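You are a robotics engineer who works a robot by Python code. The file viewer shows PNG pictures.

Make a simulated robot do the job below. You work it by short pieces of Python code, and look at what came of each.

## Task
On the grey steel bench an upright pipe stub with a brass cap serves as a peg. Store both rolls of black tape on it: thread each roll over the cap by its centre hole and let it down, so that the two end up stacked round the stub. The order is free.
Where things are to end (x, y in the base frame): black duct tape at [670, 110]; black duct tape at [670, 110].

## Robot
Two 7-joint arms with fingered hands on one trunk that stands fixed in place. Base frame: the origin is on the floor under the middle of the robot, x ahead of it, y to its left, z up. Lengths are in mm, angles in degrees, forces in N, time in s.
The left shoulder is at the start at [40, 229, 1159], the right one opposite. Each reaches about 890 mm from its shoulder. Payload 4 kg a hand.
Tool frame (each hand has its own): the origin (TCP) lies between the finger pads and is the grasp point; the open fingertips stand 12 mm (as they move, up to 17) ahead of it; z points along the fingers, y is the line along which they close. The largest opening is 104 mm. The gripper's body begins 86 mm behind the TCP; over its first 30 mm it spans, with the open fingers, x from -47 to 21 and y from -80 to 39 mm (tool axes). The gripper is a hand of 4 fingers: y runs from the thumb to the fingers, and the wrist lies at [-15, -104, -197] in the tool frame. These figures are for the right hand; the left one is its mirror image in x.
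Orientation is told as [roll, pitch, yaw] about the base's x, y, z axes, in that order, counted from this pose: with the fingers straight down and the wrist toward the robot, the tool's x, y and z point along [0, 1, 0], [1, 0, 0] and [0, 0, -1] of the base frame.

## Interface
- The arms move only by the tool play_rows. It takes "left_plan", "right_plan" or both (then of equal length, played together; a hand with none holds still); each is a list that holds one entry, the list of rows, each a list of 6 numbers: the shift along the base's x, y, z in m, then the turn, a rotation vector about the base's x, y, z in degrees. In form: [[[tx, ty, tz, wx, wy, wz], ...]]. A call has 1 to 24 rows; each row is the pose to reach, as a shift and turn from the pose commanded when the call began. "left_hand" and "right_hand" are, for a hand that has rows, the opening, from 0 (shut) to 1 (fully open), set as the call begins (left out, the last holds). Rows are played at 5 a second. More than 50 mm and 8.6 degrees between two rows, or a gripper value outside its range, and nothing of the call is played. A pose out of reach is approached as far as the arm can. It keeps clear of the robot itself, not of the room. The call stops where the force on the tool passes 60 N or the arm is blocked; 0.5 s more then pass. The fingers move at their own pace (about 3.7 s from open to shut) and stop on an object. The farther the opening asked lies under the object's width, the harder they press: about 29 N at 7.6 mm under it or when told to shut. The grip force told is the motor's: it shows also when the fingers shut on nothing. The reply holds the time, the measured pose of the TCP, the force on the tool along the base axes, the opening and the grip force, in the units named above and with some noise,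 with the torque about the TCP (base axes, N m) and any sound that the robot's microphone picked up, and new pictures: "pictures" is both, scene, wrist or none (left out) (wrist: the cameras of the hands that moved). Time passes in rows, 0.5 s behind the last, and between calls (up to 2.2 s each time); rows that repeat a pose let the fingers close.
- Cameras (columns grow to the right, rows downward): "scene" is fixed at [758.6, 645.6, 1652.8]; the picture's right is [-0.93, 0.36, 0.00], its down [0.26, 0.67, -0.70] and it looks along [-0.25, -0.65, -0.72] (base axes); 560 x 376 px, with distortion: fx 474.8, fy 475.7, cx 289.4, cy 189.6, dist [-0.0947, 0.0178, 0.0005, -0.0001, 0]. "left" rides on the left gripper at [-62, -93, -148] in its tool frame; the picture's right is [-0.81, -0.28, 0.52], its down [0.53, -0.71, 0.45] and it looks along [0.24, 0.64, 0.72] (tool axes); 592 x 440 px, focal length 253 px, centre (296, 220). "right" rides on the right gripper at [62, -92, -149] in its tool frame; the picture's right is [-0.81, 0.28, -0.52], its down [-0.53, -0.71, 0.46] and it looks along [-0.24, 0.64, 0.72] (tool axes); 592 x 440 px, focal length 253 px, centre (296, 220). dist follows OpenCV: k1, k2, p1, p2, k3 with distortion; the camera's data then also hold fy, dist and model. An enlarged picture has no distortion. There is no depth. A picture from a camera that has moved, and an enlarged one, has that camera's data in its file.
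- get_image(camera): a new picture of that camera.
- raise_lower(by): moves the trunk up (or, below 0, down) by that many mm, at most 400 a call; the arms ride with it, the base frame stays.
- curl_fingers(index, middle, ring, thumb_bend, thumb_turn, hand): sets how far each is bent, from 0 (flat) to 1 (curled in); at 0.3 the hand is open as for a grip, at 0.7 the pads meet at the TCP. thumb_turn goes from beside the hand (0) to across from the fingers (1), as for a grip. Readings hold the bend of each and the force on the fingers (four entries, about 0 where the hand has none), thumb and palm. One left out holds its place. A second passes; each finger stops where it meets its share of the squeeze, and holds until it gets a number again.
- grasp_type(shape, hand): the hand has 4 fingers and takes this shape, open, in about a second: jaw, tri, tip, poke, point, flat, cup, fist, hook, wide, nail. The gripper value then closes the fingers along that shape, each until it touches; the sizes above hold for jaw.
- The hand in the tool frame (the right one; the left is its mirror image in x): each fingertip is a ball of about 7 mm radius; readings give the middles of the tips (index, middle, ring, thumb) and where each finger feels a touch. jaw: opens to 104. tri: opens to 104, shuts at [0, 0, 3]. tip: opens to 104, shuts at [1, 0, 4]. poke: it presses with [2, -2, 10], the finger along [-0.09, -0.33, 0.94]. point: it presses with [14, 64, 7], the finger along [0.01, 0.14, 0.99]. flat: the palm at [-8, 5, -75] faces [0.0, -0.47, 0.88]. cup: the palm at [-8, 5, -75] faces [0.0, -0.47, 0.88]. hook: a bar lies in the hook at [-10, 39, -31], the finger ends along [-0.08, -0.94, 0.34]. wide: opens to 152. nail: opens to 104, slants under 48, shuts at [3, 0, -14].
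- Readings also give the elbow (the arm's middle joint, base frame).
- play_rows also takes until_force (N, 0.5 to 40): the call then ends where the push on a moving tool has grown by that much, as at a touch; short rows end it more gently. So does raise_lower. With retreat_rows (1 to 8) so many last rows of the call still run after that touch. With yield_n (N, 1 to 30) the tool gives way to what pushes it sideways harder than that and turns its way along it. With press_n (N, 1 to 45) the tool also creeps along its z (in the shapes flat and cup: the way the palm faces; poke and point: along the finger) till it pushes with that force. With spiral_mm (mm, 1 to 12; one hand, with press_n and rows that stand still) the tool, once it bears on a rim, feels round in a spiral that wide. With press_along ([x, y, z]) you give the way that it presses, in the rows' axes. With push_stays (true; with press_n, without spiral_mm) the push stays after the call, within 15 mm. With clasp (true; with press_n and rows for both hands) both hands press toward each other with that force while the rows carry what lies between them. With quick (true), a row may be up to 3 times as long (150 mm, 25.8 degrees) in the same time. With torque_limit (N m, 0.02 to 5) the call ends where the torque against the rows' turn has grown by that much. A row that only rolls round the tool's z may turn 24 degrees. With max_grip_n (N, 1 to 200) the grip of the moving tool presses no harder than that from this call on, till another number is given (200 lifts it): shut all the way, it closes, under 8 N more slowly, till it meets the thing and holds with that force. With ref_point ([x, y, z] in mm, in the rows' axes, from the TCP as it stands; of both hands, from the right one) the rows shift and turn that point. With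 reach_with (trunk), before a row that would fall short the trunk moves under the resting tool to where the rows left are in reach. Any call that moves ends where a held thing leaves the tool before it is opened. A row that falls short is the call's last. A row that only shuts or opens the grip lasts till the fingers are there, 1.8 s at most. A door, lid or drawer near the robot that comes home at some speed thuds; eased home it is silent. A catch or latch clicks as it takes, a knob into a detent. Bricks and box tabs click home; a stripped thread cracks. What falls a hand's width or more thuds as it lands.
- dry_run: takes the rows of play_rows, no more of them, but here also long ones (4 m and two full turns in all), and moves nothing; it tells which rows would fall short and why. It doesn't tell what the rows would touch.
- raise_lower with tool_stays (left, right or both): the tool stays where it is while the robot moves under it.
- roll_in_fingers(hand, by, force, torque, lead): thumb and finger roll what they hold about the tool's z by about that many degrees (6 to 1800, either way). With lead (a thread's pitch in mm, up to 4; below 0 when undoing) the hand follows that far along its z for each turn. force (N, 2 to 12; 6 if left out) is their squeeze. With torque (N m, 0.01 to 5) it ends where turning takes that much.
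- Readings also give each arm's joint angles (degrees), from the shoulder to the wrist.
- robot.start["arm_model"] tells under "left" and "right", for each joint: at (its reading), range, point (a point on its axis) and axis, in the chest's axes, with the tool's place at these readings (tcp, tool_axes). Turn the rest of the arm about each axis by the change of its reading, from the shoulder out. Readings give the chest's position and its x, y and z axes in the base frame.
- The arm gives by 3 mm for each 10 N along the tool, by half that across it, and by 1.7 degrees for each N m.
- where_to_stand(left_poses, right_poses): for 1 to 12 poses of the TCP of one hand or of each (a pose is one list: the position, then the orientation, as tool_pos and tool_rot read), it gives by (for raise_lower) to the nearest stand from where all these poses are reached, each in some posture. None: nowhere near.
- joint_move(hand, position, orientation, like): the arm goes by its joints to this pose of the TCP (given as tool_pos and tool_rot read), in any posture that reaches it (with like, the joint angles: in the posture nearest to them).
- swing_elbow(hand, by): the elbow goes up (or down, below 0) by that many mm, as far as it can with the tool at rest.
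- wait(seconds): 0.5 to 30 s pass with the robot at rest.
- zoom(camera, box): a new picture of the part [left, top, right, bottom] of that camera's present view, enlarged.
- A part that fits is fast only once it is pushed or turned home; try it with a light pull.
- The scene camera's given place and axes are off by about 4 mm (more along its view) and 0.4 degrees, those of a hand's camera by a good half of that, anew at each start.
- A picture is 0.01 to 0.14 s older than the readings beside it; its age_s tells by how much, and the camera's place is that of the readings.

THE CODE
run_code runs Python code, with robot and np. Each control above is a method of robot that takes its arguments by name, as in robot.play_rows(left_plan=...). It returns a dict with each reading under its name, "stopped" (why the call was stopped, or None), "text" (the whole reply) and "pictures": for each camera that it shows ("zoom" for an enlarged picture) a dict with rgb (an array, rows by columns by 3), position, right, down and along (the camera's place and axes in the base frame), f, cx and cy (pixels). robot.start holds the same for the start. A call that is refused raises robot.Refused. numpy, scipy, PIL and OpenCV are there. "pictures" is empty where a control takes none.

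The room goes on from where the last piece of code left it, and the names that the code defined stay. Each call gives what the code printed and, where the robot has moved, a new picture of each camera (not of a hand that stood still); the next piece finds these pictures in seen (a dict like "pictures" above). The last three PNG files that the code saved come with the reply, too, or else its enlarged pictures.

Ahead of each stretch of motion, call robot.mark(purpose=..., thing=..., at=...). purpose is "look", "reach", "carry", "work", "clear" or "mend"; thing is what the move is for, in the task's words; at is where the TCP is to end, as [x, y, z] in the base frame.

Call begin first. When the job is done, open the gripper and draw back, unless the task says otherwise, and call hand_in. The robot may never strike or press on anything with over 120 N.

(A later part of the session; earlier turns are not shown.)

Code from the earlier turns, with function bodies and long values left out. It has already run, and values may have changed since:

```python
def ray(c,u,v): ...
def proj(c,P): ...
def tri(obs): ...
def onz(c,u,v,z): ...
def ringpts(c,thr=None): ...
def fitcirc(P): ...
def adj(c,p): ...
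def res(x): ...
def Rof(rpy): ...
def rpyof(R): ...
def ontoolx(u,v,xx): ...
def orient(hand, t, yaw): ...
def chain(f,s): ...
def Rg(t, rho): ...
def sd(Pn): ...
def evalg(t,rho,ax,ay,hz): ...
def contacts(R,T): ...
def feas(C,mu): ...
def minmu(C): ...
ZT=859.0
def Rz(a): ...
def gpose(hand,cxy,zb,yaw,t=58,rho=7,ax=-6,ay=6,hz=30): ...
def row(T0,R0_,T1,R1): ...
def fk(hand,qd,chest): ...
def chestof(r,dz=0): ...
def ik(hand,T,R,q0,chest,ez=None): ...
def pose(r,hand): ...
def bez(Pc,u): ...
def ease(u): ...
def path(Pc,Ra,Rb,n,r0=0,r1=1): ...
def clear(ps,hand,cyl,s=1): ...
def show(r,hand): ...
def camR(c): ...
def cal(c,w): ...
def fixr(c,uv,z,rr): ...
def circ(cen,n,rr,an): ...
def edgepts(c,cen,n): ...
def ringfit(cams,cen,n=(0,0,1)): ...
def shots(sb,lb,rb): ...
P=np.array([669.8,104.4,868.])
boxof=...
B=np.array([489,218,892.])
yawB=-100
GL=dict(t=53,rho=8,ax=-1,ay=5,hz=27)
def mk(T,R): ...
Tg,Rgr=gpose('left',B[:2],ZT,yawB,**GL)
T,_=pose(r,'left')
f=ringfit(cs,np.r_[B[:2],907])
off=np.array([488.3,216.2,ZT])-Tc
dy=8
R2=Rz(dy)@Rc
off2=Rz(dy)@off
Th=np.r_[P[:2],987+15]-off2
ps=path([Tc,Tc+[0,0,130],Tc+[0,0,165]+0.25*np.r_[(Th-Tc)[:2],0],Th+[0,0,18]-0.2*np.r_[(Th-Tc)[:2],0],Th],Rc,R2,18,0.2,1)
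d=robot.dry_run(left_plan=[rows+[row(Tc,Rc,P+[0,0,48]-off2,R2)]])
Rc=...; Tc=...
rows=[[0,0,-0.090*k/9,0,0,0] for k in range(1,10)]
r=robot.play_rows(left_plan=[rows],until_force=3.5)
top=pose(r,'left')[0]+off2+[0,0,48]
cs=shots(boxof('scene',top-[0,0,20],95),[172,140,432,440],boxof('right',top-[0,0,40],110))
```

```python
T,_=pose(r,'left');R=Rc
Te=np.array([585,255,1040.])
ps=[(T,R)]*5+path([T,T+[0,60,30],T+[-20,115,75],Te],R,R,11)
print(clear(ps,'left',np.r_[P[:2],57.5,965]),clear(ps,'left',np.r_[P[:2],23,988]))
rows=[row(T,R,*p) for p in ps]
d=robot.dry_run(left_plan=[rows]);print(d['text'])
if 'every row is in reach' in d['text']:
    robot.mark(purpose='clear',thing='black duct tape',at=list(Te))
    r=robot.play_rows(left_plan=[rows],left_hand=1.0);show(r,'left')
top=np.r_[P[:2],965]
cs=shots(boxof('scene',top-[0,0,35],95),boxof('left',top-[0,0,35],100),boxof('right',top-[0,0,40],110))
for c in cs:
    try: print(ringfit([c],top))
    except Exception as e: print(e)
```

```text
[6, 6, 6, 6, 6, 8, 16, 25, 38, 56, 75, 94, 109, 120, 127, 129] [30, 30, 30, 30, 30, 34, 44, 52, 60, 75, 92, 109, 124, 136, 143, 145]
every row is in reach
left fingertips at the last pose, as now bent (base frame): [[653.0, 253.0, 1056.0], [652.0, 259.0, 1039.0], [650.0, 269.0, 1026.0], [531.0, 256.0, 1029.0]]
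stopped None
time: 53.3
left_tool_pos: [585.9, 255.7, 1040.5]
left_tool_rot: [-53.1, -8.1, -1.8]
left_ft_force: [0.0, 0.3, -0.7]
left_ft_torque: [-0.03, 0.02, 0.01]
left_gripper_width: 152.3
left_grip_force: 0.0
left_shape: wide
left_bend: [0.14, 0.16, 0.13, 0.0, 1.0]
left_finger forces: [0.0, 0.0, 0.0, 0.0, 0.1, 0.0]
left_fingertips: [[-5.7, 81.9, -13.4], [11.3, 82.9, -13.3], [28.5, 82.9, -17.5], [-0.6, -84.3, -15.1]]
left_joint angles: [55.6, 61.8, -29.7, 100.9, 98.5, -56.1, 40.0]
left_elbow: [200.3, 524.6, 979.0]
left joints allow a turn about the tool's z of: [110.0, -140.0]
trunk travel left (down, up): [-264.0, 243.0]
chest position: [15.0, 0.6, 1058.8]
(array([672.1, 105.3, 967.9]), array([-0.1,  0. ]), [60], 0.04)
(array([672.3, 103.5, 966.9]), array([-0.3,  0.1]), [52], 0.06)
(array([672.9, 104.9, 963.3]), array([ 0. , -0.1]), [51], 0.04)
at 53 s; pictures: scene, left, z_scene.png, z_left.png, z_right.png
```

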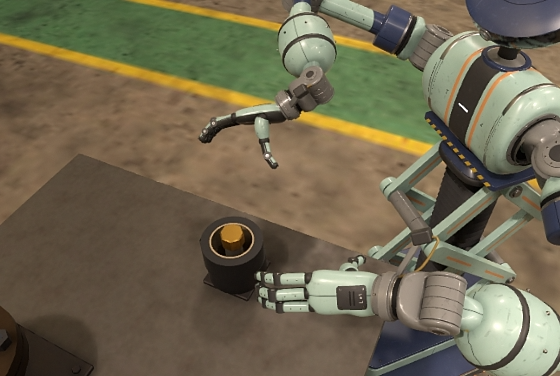

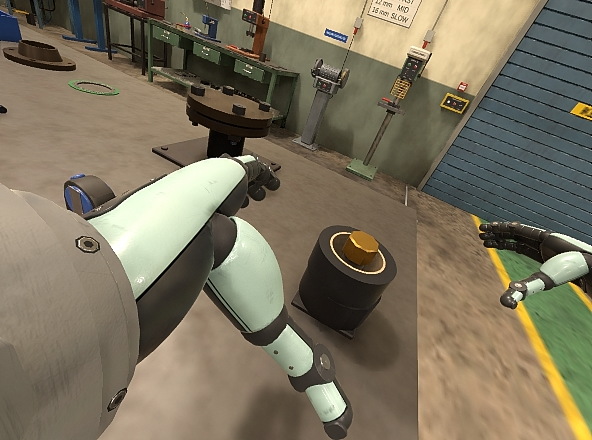

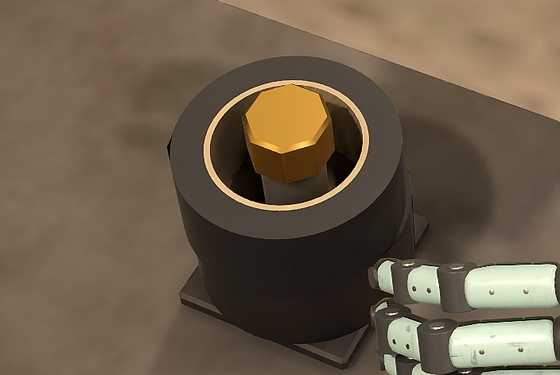

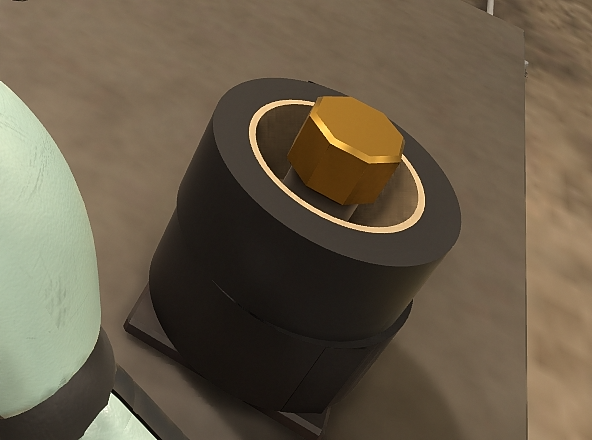

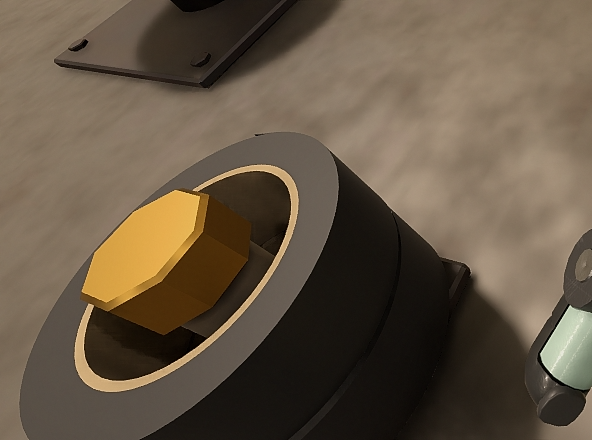

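Request:
hand_in()

```text
Handed in.
```

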